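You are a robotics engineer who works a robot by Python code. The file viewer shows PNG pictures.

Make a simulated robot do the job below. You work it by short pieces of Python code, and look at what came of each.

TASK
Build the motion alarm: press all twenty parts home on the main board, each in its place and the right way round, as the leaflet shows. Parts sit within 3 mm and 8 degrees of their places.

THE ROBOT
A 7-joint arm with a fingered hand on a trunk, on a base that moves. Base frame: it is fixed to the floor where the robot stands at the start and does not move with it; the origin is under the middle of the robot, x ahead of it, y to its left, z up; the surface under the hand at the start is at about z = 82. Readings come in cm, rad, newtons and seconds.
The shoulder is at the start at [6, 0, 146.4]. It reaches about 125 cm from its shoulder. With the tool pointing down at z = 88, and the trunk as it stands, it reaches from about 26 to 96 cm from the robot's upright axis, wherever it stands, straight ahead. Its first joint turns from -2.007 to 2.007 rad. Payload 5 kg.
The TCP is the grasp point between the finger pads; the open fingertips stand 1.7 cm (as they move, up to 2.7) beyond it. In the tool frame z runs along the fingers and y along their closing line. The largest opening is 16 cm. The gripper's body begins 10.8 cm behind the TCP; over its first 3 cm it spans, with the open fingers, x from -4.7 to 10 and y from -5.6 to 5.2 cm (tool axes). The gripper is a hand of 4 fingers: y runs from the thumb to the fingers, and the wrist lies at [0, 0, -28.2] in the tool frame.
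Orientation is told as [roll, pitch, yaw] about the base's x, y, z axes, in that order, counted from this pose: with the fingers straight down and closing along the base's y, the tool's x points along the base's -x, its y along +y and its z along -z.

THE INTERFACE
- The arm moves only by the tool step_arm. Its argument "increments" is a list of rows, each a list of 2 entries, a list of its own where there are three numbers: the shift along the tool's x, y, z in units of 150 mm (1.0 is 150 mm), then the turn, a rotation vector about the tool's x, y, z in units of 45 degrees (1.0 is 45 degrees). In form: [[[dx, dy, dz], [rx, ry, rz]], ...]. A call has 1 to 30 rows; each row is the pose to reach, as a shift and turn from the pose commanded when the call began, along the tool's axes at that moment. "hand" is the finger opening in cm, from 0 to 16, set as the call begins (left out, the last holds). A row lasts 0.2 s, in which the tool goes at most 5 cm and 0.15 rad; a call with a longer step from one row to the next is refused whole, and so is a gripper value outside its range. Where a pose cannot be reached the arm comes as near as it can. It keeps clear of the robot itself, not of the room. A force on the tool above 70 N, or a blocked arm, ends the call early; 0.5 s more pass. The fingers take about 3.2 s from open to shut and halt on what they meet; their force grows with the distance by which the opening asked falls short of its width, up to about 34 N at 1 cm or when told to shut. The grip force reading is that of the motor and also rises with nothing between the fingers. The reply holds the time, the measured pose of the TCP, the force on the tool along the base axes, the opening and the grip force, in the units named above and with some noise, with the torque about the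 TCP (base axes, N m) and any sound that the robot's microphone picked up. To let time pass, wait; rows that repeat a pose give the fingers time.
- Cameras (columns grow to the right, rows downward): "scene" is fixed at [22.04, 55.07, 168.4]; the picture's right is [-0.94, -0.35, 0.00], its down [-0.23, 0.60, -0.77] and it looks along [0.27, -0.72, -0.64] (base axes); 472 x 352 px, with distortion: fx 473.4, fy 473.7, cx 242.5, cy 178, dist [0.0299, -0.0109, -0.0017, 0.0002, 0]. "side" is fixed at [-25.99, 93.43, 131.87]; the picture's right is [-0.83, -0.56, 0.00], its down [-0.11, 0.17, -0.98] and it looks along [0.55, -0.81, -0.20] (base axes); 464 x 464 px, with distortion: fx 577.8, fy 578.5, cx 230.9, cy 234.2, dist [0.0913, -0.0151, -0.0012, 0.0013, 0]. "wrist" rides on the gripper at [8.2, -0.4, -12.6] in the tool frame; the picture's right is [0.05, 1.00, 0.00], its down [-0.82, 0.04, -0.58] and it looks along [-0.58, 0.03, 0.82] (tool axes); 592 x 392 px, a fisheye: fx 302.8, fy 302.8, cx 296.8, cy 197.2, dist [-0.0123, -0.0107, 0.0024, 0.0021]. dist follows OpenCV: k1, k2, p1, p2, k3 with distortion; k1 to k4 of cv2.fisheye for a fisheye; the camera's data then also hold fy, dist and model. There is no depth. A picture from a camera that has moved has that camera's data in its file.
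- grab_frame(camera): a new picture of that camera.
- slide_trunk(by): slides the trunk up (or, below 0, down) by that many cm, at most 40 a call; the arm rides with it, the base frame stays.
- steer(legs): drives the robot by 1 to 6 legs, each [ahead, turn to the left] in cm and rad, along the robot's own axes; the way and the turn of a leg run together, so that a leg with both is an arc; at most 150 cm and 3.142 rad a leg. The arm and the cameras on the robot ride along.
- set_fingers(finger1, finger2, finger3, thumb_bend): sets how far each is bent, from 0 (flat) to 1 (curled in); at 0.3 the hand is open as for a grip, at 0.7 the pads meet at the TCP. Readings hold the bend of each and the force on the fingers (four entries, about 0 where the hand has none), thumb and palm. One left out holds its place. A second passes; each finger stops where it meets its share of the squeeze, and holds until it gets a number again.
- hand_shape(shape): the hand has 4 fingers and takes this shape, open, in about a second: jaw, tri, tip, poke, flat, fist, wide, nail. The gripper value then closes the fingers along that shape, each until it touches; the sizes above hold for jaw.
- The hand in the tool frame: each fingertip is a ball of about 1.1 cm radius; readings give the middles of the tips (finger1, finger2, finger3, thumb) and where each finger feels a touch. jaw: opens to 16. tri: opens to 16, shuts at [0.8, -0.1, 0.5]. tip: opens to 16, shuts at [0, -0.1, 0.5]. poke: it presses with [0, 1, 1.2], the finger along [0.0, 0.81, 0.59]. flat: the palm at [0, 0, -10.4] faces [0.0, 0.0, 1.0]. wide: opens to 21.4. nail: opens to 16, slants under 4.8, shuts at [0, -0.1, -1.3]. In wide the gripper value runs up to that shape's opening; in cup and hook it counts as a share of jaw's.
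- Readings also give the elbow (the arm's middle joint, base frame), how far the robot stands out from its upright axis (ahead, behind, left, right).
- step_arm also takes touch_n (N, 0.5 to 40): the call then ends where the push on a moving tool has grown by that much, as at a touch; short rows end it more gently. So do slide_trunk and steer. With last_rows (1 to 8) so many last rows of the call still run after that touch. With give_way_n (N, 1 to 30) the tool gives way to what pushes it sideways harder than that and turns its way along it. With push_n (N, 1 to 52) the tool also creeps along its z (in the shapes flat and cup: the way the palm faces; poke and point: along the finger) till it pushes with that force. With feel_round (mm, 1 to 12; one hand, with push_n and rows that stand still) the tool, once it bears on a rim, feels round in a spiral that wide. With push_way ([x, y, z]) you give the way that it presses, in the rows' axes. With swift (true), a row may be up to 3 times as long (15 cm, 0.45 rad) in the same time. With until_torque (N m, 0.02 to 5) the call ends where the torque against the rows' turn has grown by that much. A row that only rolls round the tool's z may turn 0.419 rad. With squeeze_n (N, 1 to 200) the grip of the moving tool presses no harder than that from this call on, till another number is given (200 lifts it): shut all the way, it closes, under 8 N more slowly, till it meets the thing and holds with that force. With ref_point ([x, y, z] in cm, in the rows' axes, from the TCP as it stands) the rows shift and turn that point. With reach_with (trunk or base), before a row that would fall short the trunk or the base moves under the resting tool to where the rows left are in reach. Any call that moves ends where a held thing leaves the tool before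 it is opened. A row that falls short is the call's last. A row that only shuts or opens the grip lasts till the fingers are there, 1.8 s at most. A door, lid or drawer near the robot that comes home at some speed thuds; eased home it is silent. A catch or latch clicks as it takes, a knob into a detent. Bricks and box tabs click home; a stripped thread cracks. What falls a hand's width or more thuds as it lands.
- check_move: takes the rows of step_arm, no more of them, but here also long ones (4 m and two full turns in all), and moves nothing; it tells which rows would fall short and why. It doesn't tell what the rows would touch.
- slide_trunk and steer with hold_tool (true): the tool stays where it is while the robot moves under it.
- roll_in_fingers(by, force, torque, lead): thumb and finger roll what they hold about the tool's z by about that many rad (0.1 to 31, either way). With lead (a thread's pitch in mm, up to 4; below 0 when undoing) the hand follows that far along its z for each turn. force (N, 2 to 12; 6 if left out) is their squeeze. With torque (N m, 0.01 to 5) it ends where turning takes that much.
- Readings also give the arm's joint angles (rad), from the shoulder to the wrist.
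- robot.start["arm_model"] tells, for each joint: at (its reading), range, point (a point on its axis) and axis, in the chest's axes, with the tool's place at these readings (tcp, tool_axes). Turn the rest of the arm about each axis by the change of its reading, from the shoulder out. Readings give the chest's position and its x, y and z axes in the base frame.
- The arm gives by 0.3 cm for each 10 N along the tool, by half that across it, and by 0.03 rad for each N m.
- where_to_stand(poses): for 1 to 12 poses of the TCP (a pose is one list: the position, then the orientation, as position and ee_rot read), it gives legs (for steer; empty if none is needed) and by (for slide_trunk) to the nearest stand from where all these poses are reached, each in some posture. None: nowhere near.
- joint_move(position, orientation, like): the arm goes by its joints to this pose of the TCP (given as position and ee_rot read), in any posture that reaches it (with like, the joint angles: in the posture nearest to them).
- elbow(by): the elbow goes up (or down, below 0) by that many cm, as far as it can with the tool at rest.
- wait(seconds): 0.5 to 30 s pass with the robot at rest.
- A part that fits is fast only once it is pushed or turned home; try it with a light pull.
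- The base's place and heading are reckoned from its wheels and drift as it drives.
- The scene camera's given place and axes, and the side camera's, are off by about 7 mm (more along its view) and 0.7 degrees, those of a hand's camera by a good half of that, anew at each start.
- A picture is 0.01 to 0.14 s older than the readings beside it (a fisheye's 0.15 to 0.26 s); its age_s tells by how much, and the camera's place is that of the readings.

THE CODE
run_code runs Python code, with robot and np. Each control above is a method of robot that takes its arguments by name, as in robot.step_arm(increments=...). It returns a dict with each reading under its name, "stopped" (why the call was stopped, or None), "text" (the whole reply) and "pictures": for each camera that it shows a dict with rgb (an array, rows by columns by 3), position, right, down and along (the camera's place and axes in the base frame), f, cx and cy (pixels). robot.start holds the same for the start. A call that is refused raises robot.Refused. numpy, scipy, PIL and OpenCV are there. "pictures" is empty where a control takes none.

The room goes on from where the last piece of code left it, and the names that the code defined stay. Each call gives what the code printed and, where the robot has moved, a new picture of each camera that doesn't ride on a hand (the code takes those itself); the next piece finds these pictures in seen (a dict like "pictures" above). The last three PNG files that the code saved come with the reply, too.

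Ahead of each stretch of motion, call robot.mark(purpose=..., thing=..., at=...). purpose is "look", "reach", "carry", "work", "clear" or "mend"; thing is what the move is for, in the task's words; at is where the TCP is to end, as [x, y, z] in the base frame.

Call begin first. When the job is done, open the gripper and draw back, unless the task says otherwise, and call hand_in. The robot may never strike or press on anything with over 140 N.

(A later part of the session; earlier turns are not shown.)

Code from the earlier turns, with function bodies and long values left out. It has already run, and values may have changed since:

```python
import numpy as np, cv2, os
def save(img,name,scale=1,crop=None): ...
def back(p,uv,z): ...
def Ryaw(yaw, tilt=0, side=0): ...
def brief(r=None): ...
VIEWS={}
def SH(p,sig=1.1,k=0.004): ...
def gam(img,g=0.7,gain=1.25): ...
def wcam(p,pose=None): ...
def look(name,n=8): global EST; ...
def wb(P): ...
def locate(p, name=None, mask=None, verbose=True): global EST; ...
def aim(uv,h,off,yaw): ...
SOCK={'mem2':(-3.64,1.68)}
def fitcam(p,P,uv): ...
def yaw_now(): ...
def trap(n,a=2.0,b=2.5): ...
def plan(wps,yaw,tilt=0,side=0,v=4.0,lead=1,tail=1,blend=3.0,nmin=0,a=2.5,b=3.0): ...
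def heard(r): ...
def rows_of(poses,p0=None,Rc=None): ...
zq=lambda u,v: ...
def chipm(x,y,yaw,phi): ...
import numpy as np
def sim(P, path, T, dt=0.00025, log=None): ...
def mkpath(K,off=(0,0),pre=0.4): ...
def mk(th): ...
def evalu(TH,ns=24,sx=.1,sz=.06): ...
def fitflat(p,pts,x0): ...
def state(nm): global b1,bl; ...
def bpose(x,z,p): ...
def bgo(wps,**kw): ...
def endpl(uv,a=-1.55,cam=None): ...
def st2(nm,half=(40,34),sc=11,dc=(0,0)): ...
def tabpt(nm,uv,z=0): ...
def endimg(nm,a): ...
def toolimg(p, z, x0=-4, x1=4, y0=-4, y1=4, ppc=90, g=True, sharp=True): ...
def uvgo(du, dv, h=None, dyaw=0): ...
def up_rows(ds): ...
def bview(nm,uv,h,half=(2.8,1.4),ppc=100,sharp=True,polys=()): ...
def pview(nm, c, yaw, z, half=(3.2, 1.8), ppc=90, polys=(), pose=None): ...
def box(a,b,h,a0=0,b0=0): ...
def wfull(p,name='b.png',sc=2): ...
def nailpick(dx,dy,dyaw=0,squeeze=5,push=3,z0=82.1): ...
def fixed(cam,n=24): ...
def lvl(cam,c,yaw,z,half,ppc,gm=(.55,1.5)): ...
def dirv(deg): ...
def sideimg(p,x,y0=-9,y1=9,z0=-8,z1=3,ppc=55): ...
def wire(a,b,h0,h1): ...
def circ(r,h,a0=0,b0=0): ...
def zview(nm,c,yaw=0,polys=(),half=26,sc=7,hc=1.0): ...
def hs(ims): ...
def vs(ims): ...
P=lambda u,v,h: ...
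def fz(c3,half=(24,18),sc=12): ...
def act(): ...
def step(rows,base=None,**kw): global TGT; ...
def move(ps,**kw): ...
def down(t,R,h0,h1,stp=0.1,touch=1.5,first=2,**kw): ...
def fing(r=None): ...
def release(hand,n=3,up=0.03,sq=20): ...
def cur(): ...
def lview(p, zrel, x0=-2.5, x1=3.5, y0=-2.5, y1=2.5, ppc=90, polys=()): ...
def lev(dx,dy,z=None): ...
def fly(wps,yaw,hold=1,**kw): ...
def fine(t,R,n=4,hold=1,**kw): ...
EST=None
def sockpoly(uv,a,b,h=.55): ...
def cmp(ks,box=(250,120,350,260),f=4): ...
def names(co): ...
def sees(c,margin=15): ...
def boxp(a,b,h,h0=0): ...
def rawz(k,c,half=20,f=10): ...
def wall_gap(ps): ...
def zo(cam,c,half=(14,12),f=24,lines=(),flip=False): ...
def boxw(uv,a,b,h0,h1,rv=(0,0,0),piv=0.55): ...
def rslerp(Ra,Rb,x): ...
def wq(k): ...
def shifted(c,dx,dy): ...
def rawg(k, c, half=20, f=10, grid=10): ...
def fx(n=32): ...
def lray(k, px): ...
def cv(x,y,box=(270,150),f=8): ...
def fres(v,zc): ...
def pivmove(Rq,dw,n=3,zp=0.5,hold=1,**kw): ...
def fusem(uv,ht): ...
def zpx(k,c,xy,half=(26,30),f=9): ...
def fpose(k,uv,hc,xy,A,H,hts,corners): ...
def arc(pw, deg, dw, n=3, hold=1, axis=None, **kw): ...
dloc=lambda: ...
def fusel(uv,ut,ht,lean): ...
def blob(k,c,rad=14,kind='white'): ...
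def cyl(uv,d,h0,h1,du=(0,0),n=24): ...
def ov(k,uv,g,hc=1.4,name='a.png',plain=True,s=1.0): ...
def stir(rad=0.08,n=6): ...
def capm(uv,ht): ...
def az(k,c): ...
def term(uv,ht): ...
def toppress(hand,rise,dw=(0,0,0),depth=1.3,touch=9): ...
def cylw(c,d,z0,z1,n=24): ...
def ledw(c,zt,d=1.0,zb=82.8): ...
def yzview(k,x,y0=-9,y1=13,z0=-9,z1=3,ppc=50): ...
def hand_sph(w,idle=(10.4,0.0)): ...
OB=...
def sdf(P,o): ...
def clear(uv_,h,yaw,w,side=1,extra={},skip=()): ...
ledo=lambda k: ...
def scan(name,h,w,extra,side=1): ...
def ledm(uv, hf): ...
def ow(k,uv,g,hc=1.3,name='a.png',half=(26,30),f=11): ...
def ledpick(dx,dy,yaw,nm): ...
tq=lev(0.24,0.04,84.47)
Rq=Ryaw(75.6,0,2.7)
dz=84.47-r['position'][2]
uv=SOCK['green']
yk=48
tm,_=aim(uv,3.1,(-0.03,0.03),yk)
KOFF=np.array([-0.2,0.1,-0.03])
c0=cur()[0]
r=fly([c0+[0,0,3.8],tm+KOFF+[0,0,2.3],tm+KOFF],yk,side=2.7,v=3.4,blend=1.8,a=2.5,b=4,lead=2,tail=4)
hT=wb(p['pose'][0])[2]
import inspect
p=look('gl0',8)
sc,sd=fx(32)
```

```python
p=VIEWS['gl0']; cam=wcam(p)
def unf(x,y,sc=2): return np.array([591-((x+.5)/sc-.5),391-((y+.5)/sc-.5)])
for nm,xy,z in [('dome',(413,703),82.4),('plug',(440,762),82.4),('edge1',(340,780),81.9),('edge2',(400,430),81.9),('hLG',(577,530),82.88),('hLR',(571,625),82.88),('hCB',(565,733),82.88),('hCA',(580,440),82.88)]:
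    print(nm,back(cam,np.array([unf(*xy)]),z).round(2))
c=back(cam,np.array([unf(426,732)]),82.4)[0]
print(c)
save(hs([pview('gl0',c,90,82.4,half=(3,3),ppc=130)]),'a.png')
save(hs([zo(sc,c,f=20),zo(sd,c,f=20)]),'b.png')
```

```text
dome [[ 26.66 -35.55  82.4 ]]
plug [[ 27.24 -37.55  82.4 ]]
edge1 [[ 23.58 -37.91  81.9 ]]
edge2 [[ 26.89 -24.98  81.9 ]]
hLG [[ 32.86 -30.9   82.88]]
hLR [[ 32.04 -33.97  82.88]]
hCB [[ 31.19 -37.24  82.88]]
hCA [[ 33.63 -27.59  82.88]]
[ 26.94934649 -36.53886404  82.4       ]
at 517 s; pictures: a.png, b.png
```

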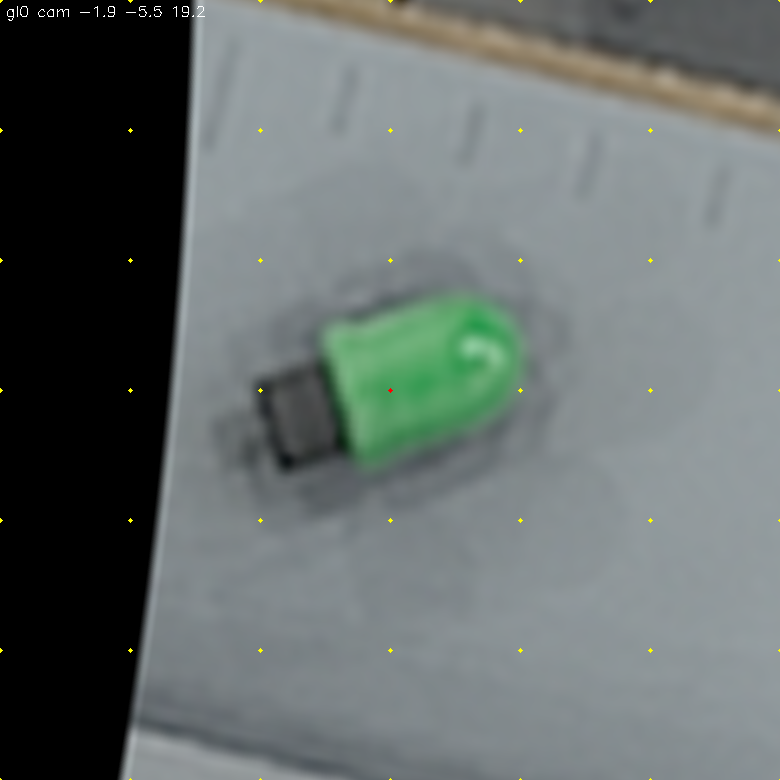

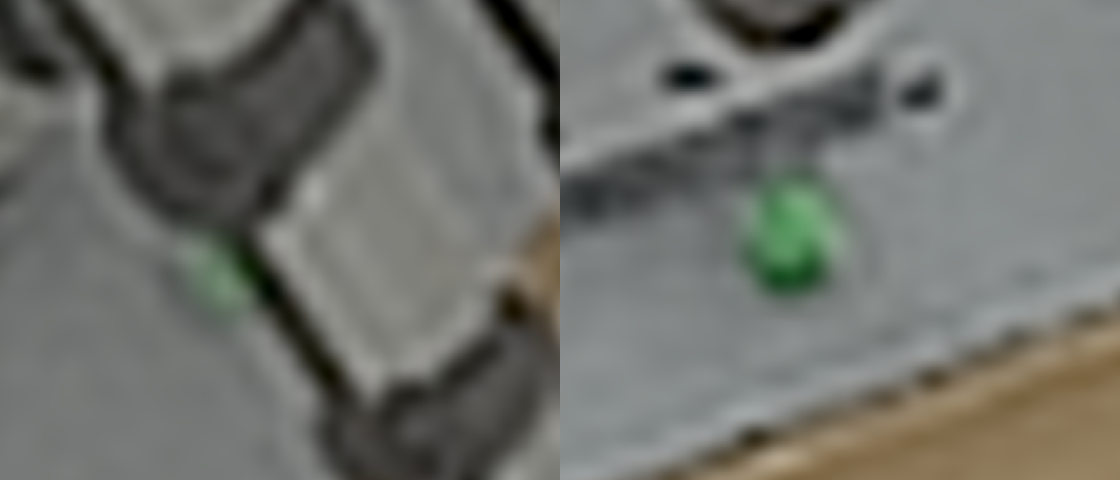

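```python
for k,p in VIEWS.items():
    r=p.get('read')
    if r is None: print(k,'-'); continue
    tk=[x for x in r if 'tip' in x.lower()]
    t,R_=p['tcp']
    try:
        T=(np.array(r[tk[0]],float))
        print(k,t.round(1),np.degrees(r['ee_rot']).round(0),'w',r['gripper_width'],np.array(T).round(1)[[1,3]].tolist())
    except Exception as e: print(k,t.round(1),tk,e)
```

```text
45.4 -17.6  85.9] [  0.  -0. -14.] w 1.95 [[0.0, 1.9, 0.5], [0.0, -2.2, 0.4]]
e2 [ 47.  -11.8  86.1] [  0.  -0. -14.] w 2.0 [[0.0, 1.9, 0.5], [0.0, -2.2, 0.4]]
e3 [ 44.9 -11.2  86.7] [  0.  -0. -14.] w 0.01 [[0.0, 0.9, 0.7], [0.1, -1.2, 0.3]]
e4 [ 47.8 -12.   87.2] [ -1.   0. -14.] w 0.01 [[0.0, 0.8, 0.7], [0.1, -1.2, 0.3]]
e5 [ 48.8 -12.2  87.9] [  -0.    0. -105.] w 3.08 [[0.0, 2.7, 0.6], [-0.1, -2.8, 0.4]]
e6 [ 49.2 -12.5  85.9] [   0.   -0. -119.] w 2.93 [[-0.0, 2.4, 0.6], [-0.0, -2.7, 0.4]]
e7 [ 49.1 -12.6  85.8] [   0.   -0. -119.] w 2.26 [[0.0, 2.0, 0.6], [0.0, -2.2, 0.5]]
e8 [ 49.8 -10.2  86.4] [  -0.    0. -119.] w 2.06 [[0.0, 2.0, 0.6], [0.0, -2.2, 0.5]]
e9 [ 49.9 -10.   85.7] [   0.   -0. -119.] w 2.06 [[0.0, 2.0, 0.6], [0.0, -2.2, 0.5]]
p0 [ 40.4 -29.8  84.6] [  -0.   -0. -136.] w 4.46 [[-0.0, 3.1, -1.2], [0.1, -3.4, -1.3]]
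p1 [ 40.3 -30.   82.1] [  -0.   -0. -136.] w 4.05 [[0.0, 3.1, -1.1], [0.0, -3.4, -1.4]]
p2 [ 40.6 -30.2  82.6] [   1.   -0. -136.] w 1.71 [[-0.0, 1.7, -1.2], [0.1, -2.3, -1.5]]
p3 [ 40.4 -30.1  83.5] [  -0.   -0. -136.] w 1.59 [[-0.0, 1.7, -1.2], [-0.0, -2.3, -1.4]]
p4 [ 52.  -18.5  85.2] [ -0.   0. 165.] w 1.56 [[0.1, 1.7, -1.1], [-0.0, -2.3, -1.4]]
p5 [ 52.1 -18.9  85.1] [ -0.  -0. 165.] w 1.56 [[0.1, 1.7, -1.1], [-0.0, -2.3, -1.4]]
p6 [ 52.1 -18.9  85.1] [ -0.  -0. 165.] w 1.56 [[0.1, 1.7, -1.1], [-0.0, -2.3, -1.4]]
p7 [ 52.  -18.9  84.6] [ -0.  -0. 165.] w 1.55 [[0.0, 1.7, -1.2], [-0.0, -2.3, -1.4]]
p8 [ 52.1 -18.9  84.5] [ -0.  -0. 165.] w 1.54 [[0.1, 1.6, -1.2], [-0.0, -2.3, -1.4]]
p9 [ 52.  -18.8  84.3] [ -0.  -0. 165.] w 1.55 [[0.0, 1.8, -1.1], [-0.0, -2.3, -1.4]]
p10 [ 51.9 -19.2  84.2] [  0.  -0. 165.] w 3.21 [[-0.0, 2.6, -1.1], [0.0, -3.0, -1.5]]
p11 [ 52.  -18.3  85.2] [ -0.  -0. 165.] w 3.23 [[-0.0, 2.6, -1.1], [-0.0, -2.9, -1.3]]
r0 [ 40.6 -23.9  86.6] [  4.   0. -89.] w 2.74 [[0.0, 2.3, 0.6], [0.0, -2.7, 0.4]]
r1 [ 40.5 -24.1  84.1] [  4.  -0. -88.] w 2.39 [[0.1, 2.2, 0.6], [0.0, -2.4, 0.4]]
r2 [ 40.5 -24.1  84.1] [  4.  -0. -88.] w 1.23 [[0.0, 1.6, 0.7], [0.0, -1.9, 0.3]]
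r3 [ 40.6 -24.   85.3] [  4.  -0. -88.] w 1.24 [[0.0, 1.6, 0.7], [0.0, -1.9, 0.3]]
r4 [ 48.6 -14.6  86.8] [   4.    0. -107.] w 1.24 [[0.0, 1.6, 0.7], [0.0, -1.9, 0.3]]
rl1a [ 48.5 -14.6  86.3] [   4.   -0. -107.] w 1.3 [[0.0, 1.6, 0.7], [0.0, -1.9, 0.3]]
rl1b [ 48.6 -14.6  86.2] [   4.   -0. -107.] w 1.32 [[0.0, 1.6, 0.7], [0.0, -1.9, 0.3]]
rl1c [ 48.6 -14.6  85.5] [   4.   -0. -107.] w 1.17 [[-0.0, 1.6, 0.6], [0.0, -1.7, 0.3]]
rl1d [ 48.4 -14.6  87.5] [   4.   -0. -107.] w 0.02 [[-0.0, 0.6, 0.6], [-0.0, -1.1, 0.4]]
s1 [ 75.  -28.2  86.9] [ 3.  0. 55.] w 3.07 [[0.0, 2.6, 0.6], [-0.0, -2.9, 0.4]]
s2 [ 75.  -28.1  84.1] [ 3.  0. 55.] w 1.12 [[-0.1, 1.7, 0.7], [0.0, -1.9, 0.4]]
s3 [ 47.6 -18.5  86.6] [ 3.  0. 76.] w 1.07 [[-0.1, 1.7, 0.7], [0.0, -1.9, 0.4]]
s4 [ 47.7 -18.6  86.2] [ 3.  0. 76.] w 1.07 [[-0.1, 1.7, 0.7], [0.0, -1.9, 0.4]]
s5 [ 47.7 -18.5  86.2] [ 3.  0. 76.] w 1.07 [[-0.1, 1.7, 0.7], [0.0, -1.9, 0.4]]
s6 [ 47.4 -18.5  85.8] [ 3.  0. 76.] w 1.2 [[-0.0, 1.4, 0.5], [0.1, -1.7, 0.4]]
s7 [ 47.5 -18.4  85.8] [ 3.  0. 76.] w 1.16 [[-0.0, 1.4, 0.5], [0.1, -1.7, 0.4]]
s8 [ 47.5 -18.3  85.8] [ 3.  0. 76.] w 1.14 [[-0.0, 1.4, 0.5], [0.0, -1.8, 0.4]]
s9 [ 47.3 -18.6  85.9] [ 3. -9. 73.] w 1.1 [[0.0, 1.5, 0.6], [0.0, -1.8, 0.4]]
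s10 [ 47.4 -18.5  85.7] [ 3. -9. 73.] w 1.09 [[0.0, 1.5, 0.6], [0.0, -1.8, 0.4]]
s11 [ 47.4 -18.4  88. ] [ 3. -9. 73.] w 1.87 [[0.0, 2.0, 0.6], [0.0, -2.2, 0.4]]
s12 [ 47.2 -18.6  87.4] [ 3. -9. 73.] w 0.01 [[-0.1, 0.5, 0.6], [-0.1, -1.1, 0.2]]
f1 [ 37.3 -35.9  86.7] [ 3.  0. 75.] w 1.89 [[0.0, 2.0, 0.6], [-0.0, -2.3, 0.4]]
f2 [ 37.2 -36.1  84.2] [ 3.  0. 75.] w 0.12 [[0.0, 1.1, 0.7], [0.0, -1.5, 0.4]]
f3 [46.8 -6.7 87. ] [ 3.  0. 76.] w 0.14 [[0.0, 1.1, 0.7], [0.0, -1.5, 0.4]]
f4 [46.7 -6.9 86.3] [ 3. -7. 77.] w 0.14 [[0.0, 1.1, 0.7], [0.0, -1.5, 0.4]]
f5 [46.7 -6.7 85.7] [ 3. -7. 77.] w 0.16 [[0.0, 1.1, 0.7], [0.0, -1.5, 0.4]]
f6 [46.7 -6.8 85.8] [ 3. -7. 77.] w 0.61 [[0.0, 1.4, 0.8], [-0.0, -1.5, 0.4]]
f7 [46.6 -6.6 86.1] [ 3. -7. 77.] w 0.0 [[-0.0, 1.1, 0.7], [0.0, -1.4, 0.4]]
f8 [46.7 -6.9 86. ] [  3. -20.  77.] w 0.0 [[-0.0, 1.1, 0.7], [0.0, -1.4, 0.6]]
f9 [46.7 -7.1 85.7] [  2. -29.  77.] w 0.0 [[-0.0, 0.8, 0.6], [0.0, -1.1, 0.4]]
f10 [46.6 -7.2 85.8] [  2. -29.  77.] w 0.9 [[-0.0, 1.4, 0.6], [-0.0, -1.7, 0.4]]
f11 [46.2 -7.4 87.8] [ 3.  0. 75.] w 0.0 [[0.0, 0.8, 0.6], [0.0, -1.0, 0.5]]
f12 [46.6 -7.2 87. ] [ 3.  0. 75.] w 0.0 [[0.0, 0.8, 0.6], [0.0, -0.8, 0.3]]
f13 [46.5 -7.1 86.8] [ 3.  0. 75.] w 0.0 [[-0.1, 0.7, 0.5], [0.0, -0.7, 0.3]]
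g1 [ 33.8 -27.6  87.4] [ 3.  0. 76.] w 2.94 [[0.0, 2.5, 0.6], [0.0, -2.7, 0.4]]
g2 [ 33.8 -27.5  85.4] [ 3.  0. 76.] w 1.34 [[-0.1, 1.6, 0.7], [0.0, -2.0, 0.4]]
g3 [ 33.8 -27.6  86.7] [ 3.  0. 76.] w 1.34 [[-0.1, 1.6, 0.7], [0.0, -2.0, 0.4]]
g4 [48.8  1.6 88.2] [ 3. -0. 76.] w 1.24 [[-0.1, 1.6, 0.7], [0.0, -2.0, 0.4]]
g5 [49.   1.7 87. ] [ 3. -0. 76.] w 1.32 [[-0.1, 1.6, 0.7], [0.0, -2.0, 0.4]]
g6 [48.8  1.6 86.4] [ 3. -0. 76.] w 1.31 [[-0.1, 1.6, 0.7], [0.0, -1.9, 0.4]]
h1 [ 31.4 -37.3  87.6] [ 3. -0. 76.] w 2.75 [[-0.0, 2.5, 0.6], [0.0, -2.7, 0.4]]
h2 [ 31.4 -37.3  85.4] [ 3. -0. 76.] w 1.34 [[-0.0, 1.7, 0.6], [0.0, -1.8, 0.5]]
h4 [47.8 -2.1 87.6] [ 3. -0. 76.] w 1.33 [[-0.0, 1.7, 0.6], [0.0, -1.8, 0.5]]
h6 [47.9 -2.3 86.3] [ 3.  0. 76.] w 1.34 [[-0.1, 1.6, 0.6], [0.0, -1.8, 0.3]]
t1 [ 32.2 -58.4  86.8] [ 3.  0. -5.] w 3.54 [[-0.0, 2.7, 0.6], [-0.0, -2.9, 0.4]]
t2 [ 32.4 -58.5  84.2] [ 3.  0. -5.] w 1.77 [[-0.0, 1.9, 0.7], [0.0, -2.1, 0.4]]
t3 [ 32.2 -58.6  84. ] [ 3.  0. -5.] w 1.67 [[0.0, 1.8, 0.6], [-0.0, -2.2, 0.3]]
t4 [ 43.9 -16.9  86.7] [  3.   0. -14.] w 1.67 [[0.0, 1.8, 0.6], [-0.0, -2.2, 0.3]]
t5 [ 43.9 -17.1  85.6] [  3.   0. -15.] w 1.72 [[0.0, 1.8, 0.6], [0.0, -2.0, 0.4]]
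t6 [ 43.8 -17.2  87.2] [  3.  -0. -14.] w 0.0 [[0.0, 0.6, 0.6], [-0.0, -1.0, 0.4]]
u1 [ 67.7 -11.3  86.5] [  4.   0. -25.] w 2.62 [[0.1, 2.4, 0.7], [-0.0, -2.6, 0.4]]
u2 [ 68.  -11.3  84.1] [  4.  -0. -25.] w 1.17 [[0.0, 1.5, 0.6], [0.0, -1.8, 0.4]]
u3 [ 68.3 -11.3  84.1] [  4.  -0. -25.] w 0.99 [[-0.1, 1.6, 0.6], [-0.0, -1.9, 0.4]]
u4 [ 68.4 -11.2  84.4] [  4.   0. -25.] w 0.98 [[-0.1, 1.6, 0.6], [-0.0, -1.9, 0.4]]
u5 [ 68.4 -11.2  84.4] [  4.   0. -25.] w 0.98 [[-0.1, 1.6, 0.6], [-0.0, -1.9, 0.4]]
u6 [ 45.  -13.2  86.8] [   4.   -0. -104.] w 0.97 [[-0.1, 1.6, 0.6], [0.0, -1.8, 0.4]]
u7 [ 45.  -13.3  86.2] [   4.   -0. -104.] w 0.92 [[-0.1, 1.6, 0.6], [-0.0, -1.9, 0.4]]
u8 [ 44.8 -13.2  86.4] [   4.   -0. -104.] w 1.81 [[-0.1, 1.9, 0.5], [0.0, -2.2, 0.4]]
u9 [ 45.2 -13.2  87. ] [   4.   -0. -104.] w 0.01 [[-0.0, 0.7, 0.6], [-0.0, -0.9, 0.3]]
l1 [ 30.4 -40.5  86.4] [   1.    0. -104.] w 1.25 [[0.0, 1.7, 0.6], [0.0, -1.9, 0.4]]
l2 [ 30.4 -40.6  84.5] [   1.   -0. -104.] w 0.52 [[0.0, 1.4, 0.8], [-0.1, -1.5, 0.4]]
l3 [ 30.3 -40.6  84.9] [   1.   -0. -104.] w 0.5 [[0.0, 1.4, 0.8], [-0.1, -1.5, 0.4]]
l4 [44.7 -0.1 87. ] [ 1.  0. 20.] w 0.5 [[0.0, 1.4, 0.8], [-0.1, -1.5, 0.4]]
l5 [44.5 -0.1 86. ] [ 1.  0. 20.] w 0.5 [[0.0, 1.4, 0.8], [-0.0, -1.4, 0.4]]
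l6 [44.6 -0.  85.5] [ 1.  0. 20.] w 0.58 [[0.0, 1.5, 0.7], [-0.0, -1.4, 0.4]]
n1 [ 32.2 -33.9  86.7] [ 1. -0. 76.] w 1.2 [[-0.0, 1.7, 0.7], [-0.0, -1.8, 0.5]]
n2 [ 32.1 -33.9  84.3] [ 1.  0. 76.] w 1.3 [[0.0, 1.5, 0.5], [0.0, -1.6, 0.3]]
n3 [ 32.2 -33.9  84.4] [ 1.  0. 76.] w 1.28 [[0.0, 1.5, 0.5], [0.0, -1.6, 0.3]]
n4 [ 32.2 -33.9  84.4] [ 1.  0. 76.] w 1.28 [[0.0, 1.5, 0.5], [0.0, -1.6, 0.3]]
n5 [ 32.2 -34.   84.4] [ 3.  0. 76.] w 0.56 [[0.1, 1.4, 0.7], [-0.0, -1.6, 0.4]]
n6 [45.4  2.7 86.9] [ 3. -0. 32.] w 0.56 [[0.1, 1.3, 0.6], [-0.0, -1.6, 0.4]]
n7 [45.2  2.9 85.8] [ 3. -0. 32.] w 0.56 [[0.1, 1.3, 0.6], [-0.0, -1.6, 0.4]]
o1 [ 33.1 -30.6  86.8] [ 3. -0. 76.] w 1.28 [[-0.0, 1.8, 0.7], [0.0, -2.0, 0.6]]
o2 [ 33.1 -30.8  84.5] [ 3. -0. 76.] w 0.57 [[-0.0, 1.4, 0.7], [0.0, -1.7, 0.4]]
o3 [ 33.4 -29.9  88.4] [ 2. -0. 75.] w 0.0 [[0.0, 0.9, 0.6], [0.0, -1.2, 0.4]]
gl0 [ 33.4 -29.9  88.4] [ 2. -0. 75.] w 0.0 [[0.0, 0.9, 0.6], [0.0, -1.2, 0.4]]
at 517 s; pictures: none, as the robot has not moved
```

```python
def wz(k,box=(200,110,400,230),f=5):
    p=VIEWS[k]; im=gam(SH(p,1,.02)['rgb'].clip(0,255),.55,1.25)[::-1,::-1]
    x0,y0,x1,y1=box
    im=cv2.resize(np.ascontiguousarray(im[y0:y1,x0:x1]).astype(np.uint8),None,fx=f,fy=f,interpolation=cv2.INTER_CUBIC); cv2.putText(im,k,(5,20),0,.7,(255,255,0),2); return im
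for k,p in VIEWS.items():
    r=p.get('read')
    if r is not None and r.get('shape')=='nail': print(k,p['tcp'][0].round(1),np.degrees(r['ee_rot']).round(0),'w',r['gripper_width'],r['fingertips'],r['bend'])
save(vs([wz('p0',(190,140,390,260)),wz('p3',(190,140,390,260))]),'a.png')
save(vs([wz('gl0',(190,150,390,270)),wz('o1',(190,150,390,270))]),'b.png')
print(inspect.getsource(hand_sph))
```

```text
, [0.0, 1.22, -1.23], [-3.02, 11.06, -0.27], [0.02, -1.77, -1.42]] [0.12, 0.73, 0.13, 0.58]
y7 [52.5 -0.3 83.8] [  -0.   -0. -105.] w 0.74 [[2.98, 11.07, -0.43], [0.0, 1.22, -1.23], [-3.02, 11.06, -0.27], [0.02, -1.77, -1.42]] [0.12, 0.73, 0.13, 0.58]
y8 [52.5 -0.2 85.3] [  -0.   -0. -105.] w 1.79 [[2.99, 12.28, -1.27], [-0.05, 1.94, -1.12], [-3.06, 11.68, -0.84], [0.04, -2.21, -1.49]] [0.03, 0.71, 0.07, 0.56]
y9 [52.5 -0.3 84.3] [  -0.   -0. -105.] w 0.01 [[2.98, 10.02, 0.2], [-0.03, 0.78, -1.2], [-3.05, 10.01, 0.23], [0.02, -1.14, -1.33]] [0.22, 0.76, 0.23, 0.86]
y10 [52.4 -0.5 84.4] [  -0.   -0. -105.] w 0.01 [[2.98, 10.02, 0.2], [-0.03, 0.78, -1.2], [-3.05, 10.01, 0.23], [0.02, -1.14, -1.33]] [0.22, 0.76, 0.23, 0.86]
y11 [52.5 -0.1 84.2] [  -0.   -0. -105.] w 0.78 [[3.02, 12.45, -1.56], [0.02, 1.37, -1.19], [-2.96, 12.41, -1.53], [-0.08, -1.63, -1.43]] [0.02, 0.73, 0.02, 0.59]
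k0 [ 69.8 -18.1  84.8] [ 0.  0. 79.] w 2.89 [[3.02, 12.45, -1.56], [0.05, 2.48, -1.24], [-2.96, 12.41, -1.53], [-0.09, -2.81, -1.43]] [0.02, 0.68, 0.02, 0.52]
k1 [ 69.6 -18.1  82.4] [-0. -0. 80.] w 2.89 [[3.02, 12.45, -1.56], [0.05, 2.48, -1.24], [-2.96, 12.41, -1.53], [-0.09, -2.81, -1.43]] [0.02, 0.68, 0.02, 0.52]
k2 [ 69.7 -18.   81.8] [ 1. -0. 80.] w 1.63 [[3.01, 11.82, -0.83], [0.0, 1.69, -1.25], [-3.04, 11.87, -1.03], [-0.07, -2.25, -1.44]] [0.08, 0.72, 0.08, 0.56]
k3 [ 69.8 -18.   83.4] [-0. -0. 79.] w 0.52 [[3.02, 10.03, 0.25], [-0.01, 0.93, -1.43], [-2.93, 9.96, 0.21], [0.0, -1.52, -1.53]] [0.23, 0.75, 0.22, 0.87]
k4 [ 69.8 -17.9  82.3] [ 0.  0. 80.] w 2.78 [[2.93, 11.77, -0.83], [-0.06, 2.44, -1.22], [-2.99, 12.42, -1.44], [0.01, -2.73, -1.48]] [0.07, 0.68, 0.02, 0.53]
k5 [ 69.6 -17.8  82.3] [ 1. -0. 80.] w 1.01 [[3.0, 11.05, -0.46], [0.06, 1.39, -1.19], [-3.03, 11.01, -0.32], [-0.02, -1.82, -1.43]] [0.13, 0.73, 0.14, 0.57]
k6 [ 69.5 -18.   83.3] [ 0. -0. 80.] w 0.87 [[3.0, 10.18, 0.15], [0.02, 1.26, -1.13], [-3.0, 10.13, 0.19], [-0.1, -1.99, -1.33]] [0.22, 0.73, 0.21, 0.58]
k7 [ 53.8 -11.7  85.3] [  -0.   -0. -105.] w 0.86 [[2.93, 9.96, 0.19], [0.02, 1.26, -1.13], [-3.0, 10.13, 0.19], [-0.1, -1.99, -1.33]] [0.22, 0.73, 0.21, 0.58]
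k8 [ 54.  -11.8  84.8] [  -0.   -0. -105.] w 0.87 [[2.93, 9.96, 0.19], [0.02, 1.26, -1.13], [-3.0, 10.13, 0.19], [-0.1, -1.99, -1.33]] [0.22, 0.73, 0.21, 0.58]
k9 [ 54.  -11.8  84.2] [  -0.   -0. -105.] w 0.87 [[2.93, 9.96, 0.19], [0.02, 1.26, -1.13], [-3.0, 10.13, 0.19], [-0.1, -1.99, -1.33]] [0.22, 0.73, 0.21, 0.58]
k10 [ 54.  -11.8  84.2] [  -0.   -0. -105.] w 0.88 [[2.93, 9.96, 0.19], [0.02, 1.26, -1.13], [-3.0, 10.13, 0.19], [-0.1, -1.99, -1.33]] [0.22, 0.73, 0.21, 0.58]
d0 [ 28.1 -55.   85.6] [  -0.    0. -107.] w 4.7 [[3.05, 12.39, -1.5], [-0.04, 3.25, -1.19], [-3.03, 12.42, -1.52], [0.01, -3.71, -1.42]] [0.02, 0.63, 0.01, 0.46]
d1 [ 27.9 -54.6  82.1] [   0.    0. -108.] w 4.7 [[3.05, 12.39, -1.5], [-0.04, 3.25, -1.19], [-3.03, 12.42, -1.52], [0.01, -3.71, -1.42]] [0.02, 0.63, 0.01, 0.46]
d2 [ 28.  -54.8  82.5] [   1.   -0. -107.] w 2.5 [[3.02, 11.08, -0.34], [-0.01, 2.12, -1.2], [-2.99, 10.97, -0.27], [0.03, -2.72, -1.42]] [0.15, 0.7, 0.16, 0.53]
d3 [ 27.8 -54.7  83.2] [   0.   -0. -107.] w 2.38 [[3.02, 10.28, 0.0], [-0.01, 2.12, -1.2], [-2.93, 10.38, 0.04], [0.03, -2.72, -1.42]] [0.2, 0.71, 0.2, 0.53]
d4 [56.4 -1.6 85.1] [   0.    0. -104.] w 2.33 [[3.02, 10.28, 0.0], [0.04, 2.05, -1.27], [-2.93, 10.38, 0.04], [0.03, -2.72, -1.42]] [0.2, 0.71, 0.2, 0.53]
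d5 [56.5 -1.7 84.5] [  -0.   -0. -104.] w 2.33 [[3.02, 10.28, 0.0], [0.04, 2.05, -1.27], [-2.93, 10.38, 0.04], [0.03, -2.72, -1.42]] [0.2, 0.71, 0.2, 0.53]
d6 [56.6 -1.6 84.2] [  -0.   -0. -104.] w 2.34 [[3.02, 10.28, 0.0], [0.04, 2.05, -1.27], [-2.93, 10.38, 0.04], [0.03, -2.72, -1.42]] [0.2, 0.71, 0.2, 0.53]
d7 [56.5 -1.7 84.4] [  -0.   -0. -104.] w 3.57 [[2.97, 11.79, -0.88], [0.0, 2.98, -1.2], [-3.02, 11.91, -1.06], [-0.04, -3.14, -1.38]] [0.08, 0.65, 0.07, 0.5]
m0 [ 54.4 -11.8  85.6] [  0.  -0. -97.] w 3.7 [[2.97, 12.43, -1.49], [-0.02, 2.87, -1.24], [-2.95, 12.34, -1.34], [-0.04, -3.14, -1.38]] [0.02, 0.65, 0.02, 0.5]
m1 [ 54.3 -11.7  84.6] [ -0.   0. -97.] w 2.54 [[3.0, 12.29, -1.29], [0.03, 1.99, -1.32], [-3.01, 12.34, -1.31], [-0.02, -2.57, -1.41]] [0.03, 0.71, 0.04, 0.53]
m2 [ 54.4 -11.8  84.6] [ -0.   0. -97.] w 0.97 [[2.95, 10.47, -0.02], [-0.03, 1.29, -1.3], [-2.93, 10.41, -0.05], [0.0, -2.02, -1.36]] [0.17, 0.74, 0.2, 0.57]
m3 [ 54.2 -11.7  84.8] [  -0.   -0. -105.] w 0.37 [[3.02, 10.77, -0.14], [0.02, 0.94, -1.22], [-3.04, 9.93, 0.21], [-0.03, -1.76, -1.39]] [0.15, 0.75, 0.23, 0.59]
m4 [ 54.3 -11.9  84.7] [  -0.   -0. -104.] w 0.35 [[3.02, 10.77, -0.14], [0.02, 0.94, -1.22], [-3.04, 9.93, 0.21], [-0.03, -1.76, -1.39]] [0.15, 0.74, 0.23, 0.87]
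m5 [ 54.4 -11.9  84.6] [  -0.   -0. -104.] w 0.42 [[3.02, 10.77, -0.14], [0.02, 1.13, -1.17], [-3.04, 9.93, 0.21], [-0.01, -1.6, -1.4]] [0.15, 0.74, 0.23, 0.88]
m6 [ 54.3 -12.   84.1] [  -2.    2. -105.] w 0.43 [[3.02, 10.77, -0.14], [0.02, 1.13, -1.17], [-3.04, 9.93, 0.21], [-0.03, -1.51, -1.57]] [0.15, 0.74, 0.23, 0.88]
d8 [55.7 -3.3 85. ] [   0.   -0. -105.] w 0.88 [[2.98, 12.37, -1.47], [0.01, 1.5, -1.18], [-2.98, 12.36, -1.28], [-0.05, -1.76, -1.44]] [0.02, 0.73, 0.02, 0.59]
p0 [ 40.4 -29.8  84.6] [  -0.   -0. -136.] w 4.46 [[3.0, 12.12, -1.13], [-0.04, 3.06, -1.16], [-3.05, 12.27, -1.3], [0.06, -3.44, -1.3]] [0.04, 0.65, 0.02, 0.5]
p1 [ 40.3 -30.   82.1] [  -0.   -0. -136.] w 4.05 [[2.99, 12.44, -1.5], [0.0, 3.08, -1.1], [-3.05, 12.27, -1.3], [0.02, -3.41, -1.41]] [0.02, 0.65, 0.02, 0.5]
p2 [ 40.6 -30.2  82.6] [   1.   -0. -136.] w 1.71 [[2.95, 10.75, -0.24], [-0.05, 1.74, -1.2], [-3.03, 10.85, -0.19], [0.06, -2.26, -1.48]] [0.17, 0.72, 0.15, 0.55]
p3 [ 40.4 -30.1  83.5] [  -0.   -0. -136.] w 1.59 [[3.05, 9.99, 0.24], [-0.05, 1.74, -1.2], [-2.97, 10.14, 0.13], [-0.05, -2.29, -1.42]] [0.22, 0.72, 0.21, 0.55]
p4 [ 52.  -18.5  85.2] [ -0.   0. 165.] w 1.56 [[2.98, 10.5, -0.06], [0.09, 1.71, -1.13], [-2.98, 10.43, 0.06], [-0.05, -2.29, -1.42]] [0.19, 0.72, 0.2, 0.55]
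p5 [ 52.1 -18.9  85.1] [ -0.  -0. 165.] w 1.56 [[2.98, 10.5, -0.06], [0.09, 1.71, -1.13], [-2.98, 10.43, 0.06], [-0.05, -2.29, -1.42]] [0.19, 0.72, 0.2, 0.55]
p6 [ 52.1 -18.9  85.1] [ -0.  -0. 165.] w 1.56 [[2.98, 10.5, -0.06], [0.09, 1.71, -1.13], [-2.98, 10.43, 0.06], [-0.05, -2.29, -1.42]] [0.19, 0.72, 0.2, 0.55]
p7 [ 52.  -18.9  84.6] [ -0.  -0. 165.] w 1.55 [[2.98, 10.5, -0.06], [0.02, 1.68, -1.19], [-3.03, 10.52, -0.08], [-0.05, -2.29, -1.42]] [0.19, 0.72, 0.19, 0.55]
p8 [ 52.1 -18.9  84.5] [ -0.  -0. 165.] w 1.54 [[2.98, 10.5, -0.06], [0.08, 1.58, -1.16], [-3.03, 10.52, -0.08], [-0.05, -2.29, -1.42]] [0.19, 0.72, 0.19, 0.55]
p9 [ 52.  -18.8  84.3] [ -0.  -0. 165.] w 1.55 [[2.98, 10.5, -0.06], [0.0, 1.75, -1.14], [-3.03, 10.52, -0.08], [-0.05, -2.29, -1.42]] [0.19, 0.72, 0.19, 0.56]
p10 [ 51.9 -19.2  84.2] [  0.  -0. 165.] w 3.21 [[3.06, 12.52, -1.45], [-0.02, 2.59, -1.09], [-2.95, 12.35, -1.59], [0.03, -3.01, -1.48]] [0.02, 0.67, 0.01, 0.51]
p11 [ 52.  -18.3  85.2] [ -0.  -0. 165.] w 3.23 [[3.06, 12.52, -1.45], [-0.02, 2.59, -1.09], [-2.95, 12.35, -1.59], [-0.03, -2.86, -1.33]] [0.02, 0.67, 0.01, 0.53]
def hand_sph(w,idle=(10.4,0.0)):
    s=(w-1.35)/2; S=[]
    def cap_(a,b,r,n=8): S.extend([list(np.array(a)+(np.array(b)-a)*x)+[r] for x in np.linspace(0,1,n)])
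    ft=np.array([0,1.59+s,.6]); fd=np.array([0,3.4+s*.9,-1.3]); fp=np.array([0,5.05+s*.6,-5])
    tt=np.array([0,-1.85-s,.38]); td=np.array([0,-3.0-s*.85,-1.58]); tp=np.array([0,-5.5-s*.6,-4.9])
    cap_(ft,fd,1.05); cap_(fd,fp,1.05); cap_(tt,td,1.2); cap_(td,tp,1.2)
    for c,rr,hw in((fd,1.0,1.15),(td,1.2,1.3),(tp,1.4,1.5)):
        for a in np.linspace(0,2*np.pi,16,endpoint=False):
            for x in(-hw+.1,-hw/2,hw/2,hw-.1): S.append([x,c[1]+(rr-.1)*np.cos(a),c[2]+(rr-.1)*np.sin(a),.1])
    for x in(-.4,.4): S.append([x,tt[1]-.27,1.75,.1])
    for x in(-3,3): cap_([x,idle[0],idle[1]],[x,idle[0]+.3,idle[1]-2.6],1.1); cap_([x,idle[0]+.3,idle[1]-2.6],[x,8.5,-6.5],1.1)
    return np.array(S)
at 517 s; pictures: a.png, b.png
```

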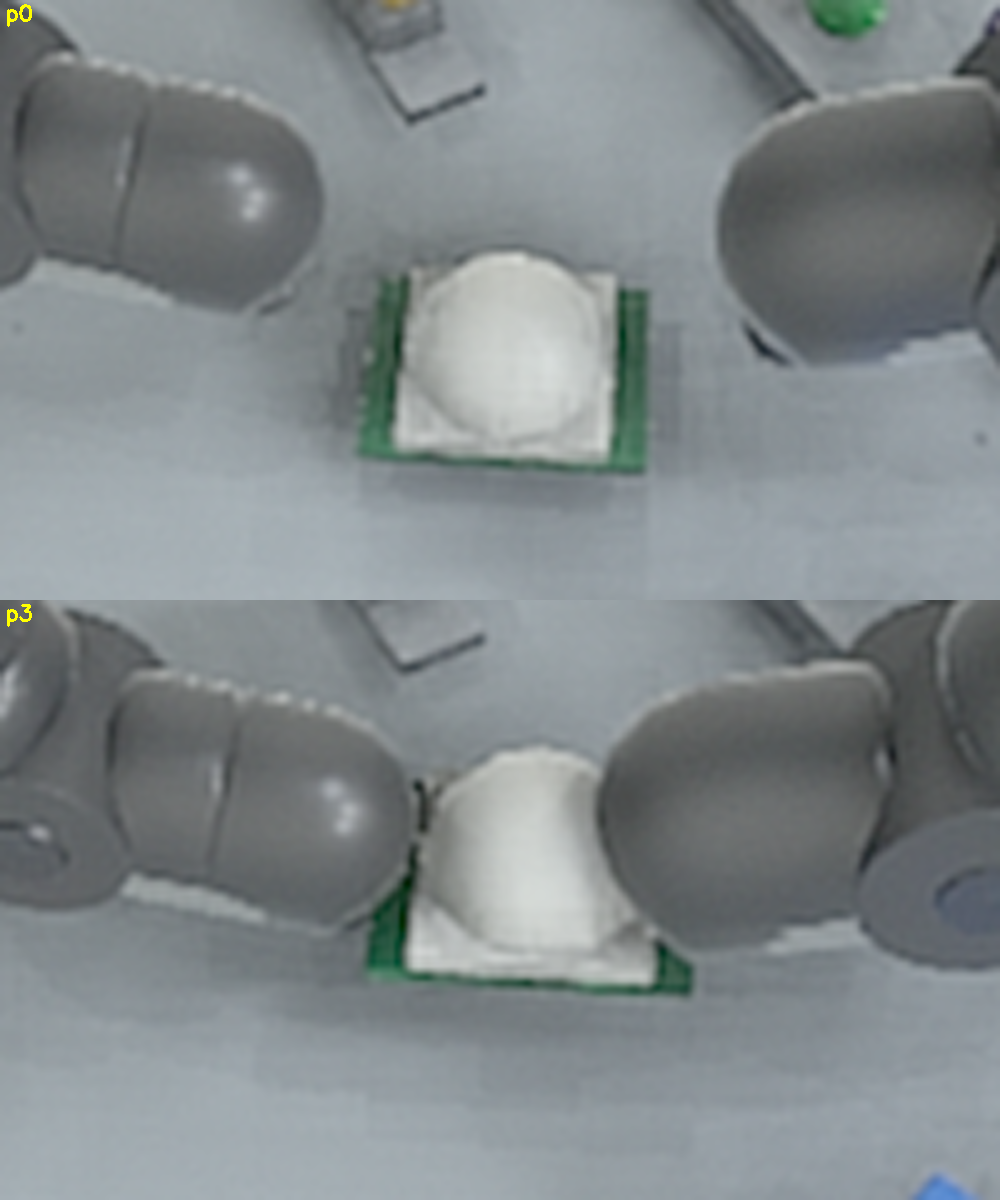

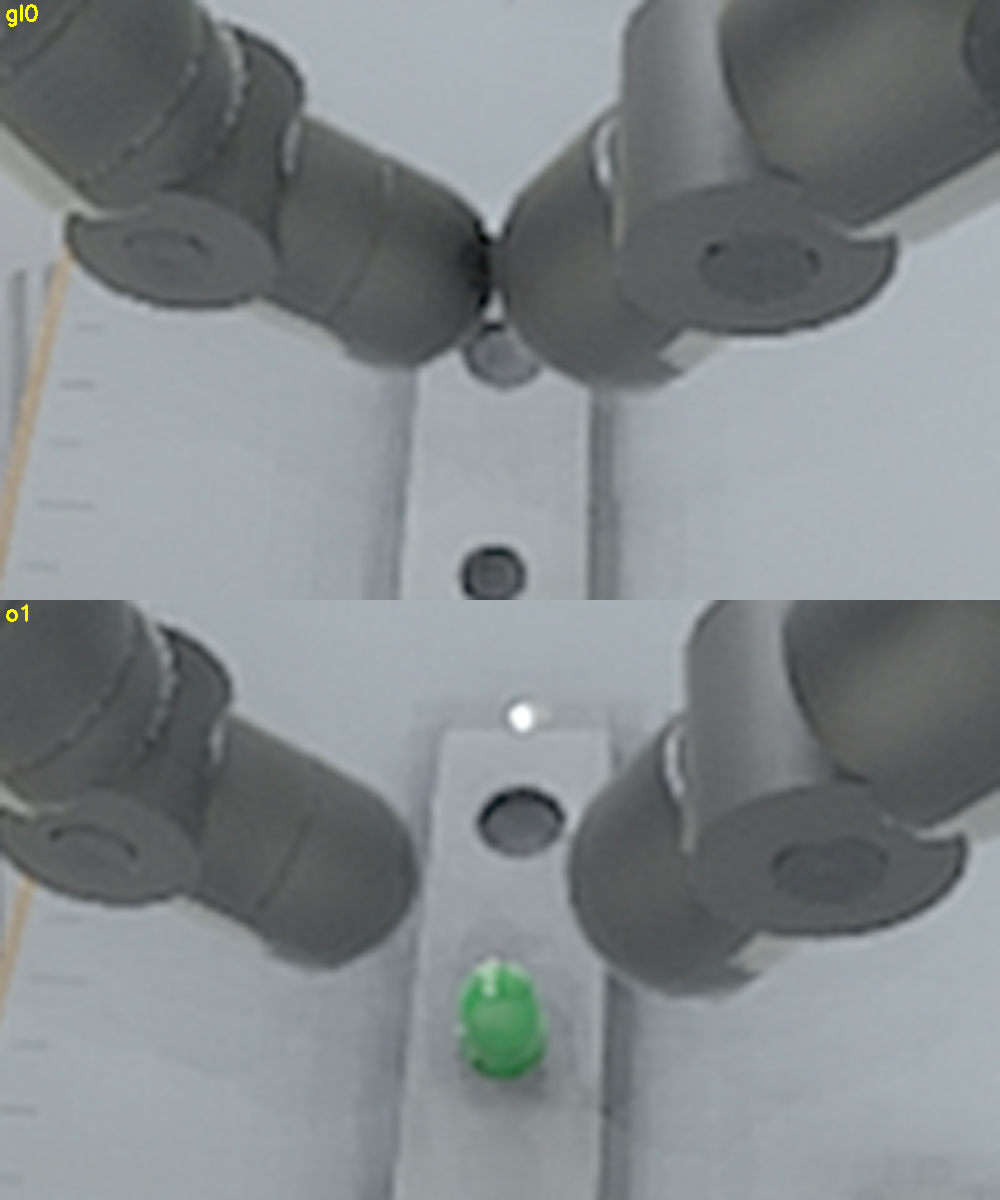

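```python
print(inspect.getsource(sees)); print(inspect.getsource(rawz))
FH=np.array([37.2,-35.7,82.6])
for nm,c in [('holder',FH),('white',np.array([60.3,-16.9,82.6])),('orange',np.array([64.3,-22.3,82.6])),('blue',np.array([76,-23.3,82.6])),('knob',np.array([50.88,-27.3,82.6]))]:
    print(nm); print(sees(c))
```

```text
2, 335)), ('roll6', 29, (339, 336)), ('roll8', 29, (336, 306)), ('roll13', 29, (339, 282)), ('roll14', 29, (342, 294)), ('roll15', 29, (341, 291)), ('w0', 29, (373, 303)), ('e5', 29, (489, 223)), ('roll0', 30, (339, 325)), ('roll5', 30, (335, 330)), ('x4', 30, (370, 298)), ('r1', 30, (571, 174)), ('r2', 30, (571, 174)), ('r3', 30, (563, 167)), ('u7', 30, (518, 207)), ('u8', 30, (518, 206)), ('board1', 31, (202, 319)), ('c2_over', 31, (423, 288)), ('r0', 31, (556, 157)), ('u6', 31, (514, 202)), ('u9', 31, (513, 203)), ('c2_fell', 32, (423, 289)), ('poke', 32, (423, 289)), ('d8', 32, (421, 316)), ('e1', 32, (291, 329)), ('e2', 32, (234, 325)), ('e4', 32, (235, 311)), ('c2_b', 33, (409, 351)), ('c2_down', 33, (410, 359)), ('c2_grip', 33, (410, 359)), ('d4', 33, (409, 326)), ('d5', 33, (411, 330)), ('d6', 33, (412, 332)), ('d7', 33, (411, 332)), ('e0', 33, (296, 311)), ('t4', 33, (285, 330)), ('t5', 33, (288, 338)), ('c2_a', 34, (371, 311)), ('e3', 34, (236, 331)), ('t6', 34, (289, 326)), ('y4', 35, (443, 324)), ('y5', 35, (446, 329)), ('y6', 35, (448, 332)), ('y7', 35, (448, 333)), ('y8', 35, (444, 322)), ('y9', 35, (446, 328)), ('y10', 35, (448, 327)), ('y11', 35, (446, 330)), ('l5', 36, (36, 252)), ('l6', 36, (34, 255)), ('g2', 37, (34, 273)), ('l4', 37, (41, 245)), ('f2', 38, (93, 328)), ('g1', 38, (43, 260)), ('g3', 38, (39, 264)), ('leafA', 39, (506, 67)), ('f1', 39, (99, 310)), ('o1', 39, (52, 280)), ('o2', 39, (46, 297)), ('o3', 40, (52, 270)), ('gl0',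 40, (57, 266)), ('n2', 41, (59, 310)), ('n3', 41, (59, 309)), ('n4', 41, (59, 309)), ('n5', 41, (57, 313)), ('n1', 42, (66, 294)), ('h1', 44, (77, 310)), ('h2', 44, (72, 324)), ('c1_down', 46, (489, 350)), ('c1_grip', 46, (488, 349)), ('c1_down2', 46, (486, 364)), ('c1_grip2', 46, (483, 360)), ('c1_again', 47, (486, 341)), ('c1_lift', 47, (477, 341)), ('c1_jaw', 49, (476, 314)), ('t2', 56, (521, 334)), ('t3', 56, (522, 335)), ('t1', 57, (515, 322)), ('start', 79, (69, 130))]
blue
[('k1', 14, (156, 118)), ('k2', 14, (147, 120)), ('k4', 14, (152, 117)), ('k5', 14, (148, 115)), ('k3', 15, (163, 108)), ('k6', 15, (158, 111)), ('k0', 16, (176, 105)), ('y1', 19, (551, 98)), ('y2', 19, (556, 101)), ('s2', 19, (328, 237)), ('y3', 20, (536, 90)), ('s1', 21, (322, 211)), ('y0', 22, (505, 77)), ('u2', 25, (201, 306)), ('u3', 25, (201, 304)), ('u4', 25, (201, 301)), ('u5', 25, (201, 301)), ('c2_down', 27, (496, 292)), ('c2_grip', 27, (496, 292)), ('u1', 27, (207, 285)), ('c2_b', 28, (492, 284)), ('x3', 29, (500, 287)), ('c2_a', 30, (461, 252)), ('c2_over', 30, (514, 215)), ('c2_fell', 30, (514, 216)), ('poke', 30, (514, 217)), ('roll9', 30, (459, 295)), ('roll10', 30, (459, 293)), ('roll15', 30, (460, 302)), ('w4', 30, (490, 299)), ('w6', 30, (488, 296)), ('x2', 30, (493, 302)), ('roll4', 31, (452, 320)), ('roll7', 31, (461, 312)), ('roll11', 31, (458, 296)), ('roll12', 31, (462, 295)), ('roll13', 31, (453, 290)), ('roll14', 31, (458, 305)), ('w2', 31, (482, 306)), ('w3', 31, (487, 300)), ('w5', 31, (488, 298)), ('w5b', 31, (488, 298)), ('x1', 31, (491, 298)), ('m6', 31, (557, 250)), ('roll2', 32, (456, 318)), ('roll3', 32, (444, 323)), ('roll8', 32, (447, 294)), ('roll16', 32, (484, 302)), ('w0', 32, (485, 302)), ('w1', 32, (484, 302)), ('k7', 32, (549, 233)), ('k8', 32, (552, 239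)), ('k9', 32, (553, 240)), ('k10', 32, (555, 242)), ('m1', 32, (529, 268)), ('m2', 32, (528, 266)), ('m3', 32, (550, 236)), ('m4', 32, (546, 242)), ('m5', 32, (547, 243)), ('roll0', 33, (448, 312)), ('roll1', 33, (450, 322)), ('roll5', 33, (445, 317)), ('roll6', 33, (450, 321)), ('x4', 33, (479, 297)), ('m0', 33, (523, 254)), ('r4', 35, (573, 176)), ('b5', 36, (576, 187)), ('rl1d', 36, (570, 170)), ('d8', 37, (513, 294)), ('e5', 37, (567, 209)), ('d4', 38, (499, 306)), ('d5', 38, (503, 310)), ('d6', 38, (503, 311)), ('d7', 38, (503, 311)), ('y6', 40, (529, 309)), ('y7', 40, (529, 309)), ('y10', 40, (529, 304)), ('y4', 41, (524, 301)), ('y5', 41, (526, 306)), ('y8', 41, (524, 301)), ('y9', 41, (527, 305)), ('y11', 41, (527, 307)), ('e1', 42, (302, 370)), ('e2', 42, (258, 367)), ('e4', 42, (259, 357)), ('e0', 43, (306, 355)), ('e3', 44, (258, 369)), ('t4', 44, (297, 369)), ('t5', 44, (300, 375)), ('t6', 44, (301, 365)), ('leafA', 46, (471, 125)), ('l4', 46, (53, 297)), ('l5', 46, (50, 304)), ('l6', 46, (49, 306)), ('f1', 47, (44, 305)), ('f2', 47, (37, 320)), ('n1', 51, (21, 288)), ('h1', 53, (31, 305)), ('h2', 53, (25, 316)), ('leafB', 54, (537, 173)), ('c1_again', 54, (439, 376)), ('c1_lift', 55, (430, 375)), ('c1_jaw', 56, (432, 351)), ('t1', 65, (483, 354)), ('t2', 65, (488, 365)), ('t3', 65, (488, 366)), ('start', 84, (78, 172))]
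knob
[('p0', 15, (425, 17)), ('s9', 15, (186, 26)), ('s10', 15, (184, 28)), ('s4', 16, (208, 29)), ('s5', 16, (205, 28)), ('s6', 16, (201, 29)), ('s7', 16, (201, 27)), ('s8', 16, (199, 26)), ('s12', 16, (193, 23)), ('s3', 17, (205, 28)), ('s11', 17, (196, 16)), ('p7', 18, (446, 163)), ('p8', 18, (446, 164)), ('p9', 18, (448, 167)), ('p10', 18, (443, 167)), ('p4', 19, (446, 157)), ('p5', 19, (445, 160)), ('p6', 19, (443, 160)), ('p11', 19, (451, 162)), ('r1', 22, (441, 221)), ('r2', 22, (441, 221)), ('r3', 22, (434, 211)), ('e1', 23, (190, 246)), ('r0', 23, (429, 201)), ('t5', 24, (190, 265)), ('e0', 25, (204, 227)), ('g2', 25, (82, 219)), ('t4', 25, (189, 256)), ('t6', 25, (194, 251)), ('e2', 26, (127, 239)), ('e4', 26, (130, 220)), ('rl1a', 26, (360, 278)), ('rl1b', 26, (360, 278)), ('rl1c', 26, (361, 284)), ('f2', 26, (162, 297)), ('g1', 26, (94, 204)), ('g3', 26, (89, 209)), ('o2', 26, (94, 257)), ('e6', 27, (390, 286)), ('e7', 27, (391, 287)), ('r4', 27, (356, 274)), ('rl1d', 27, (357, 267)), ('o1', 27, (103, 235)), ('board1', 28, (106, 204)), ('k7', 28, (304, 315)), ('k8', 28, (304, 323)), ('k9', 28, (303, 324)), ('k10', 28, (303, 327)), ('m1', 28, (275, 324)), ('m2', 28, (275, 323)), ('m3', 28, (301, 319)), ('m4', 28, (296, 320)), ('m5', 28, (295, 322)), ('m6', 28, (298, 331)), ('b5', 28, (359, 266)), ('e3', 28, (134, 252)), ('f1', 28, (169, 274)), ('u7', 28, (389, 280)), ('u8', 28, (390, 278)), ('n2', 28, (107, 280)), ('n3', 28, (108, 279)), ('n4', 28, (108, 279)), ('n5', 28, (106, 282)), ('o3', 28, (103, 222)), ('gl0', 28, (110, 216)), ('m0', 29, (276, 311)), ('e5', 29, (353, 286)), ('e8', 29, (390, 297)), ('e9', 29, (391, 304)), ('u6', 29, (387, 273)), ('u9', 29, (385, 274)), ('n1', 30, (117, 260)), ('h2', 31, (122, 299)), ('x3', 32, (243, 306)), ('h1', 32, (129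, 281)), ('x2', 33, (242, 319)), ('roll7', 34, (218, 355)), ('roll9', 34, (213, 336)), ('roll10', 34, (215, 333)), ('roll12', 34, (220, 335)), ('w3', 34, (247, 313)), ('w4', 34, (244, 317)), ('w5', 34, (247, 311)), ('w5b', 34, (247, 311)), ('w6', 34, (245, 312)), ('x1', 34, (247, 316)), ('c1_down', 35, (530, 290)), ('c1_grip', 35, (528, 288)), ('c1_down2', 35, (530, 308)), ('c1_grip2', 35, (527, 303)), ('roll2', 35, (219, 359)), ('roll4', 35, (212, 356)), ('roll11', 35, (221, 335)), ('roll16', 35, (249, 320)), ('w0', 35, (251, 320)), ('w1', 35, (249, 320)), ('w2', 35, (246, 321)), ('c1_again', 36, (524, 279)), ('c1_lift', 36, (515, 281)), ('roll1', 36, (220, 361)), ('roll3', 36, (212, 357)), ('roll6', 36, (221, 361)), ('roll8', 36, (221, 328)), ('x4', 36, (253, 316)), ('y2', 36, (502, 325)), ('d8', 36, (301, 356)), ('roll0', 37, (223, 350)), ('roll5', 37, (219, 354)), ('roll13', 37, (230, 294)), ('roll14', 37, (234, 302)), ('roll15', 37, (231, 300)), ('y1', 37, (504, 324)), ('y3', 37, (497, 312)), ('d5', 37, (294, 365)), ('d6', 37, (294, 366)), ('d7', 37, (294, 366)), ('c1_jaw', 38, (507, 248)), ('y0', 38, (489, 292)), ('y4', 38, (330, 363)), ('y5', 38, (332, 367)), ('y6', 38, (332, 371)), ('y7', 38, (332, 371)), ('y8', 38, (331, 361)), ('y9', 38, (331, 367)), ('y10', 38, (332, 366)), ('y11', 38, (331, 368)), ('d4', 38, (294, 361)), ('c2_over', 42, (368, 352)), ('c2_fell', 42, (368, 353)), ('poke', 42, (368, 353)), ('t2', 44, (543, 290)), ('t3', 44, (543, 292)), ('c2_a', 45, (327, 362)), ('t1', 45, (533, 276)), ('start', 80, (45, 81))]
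at 517 s; pictures: none, as the robot has not moved
```

```python
def zt(k,c,half=(24,24),f=7):
    im=zo(wcam(VIEWS[k]),c,half,f,flip=True); cam=wcam(VIEWS[k]); d=cam['position']-c
    cv2.putText(im,'%s d%.0f el%.0f'%(k,np.linalg.norm(d),np.degrees(np.arctan2(d[2],np.hypot(*d[:2])))),(4,16),0,.55,(255,255,0),1); return im
B=np.array([76,-23.3,82.5]); K=np.array([50.88,-27.3,82.7]); O=np.array([64.3,-22.3,82.5]); W_=np.array([60.3,-16.9,82.5])
save(vs([hs([zt(k,B) for k in('k1','k2','y1','s2')]),hs([zt(k,K,(28,28),6) for k in('p0','s10','p8','r1')]),hs([zt('k1',O),zt('y1',O),zt('y1',W_),zt('k1',W_)])]),'a.png')
print([x[:2] for x in sees(FH)[:25]])
save(vs([hs([zt(k,FH,(45,45),5) for k in('gl0','o2','n1')]),hs([zt(k,FH,(45,45),5) for k in('h2','g2','l2')])]),'b.png')
```

```text
[('g2', 15), ('o2', 15), ('f2', 16), ('l2', 16), ('l3', 16), ('g3', 17), ('l1', 17), ('n2', 17), ('n3', 17), ('n4', 17), ('n5', 17), ('o1', 17), ('g1', 18), ('o3', 18), ('p1', 19), ('p2', 19), ('f1', 19), ('h2', 19), ('n1', 19), ('gl0', 19), ('p3', 20), ('p0', 21), ('h1', 21), ('c1_down2', 23), ('c1_grip2', 23)]
at 517 s; pictures: a.png, b.png
```

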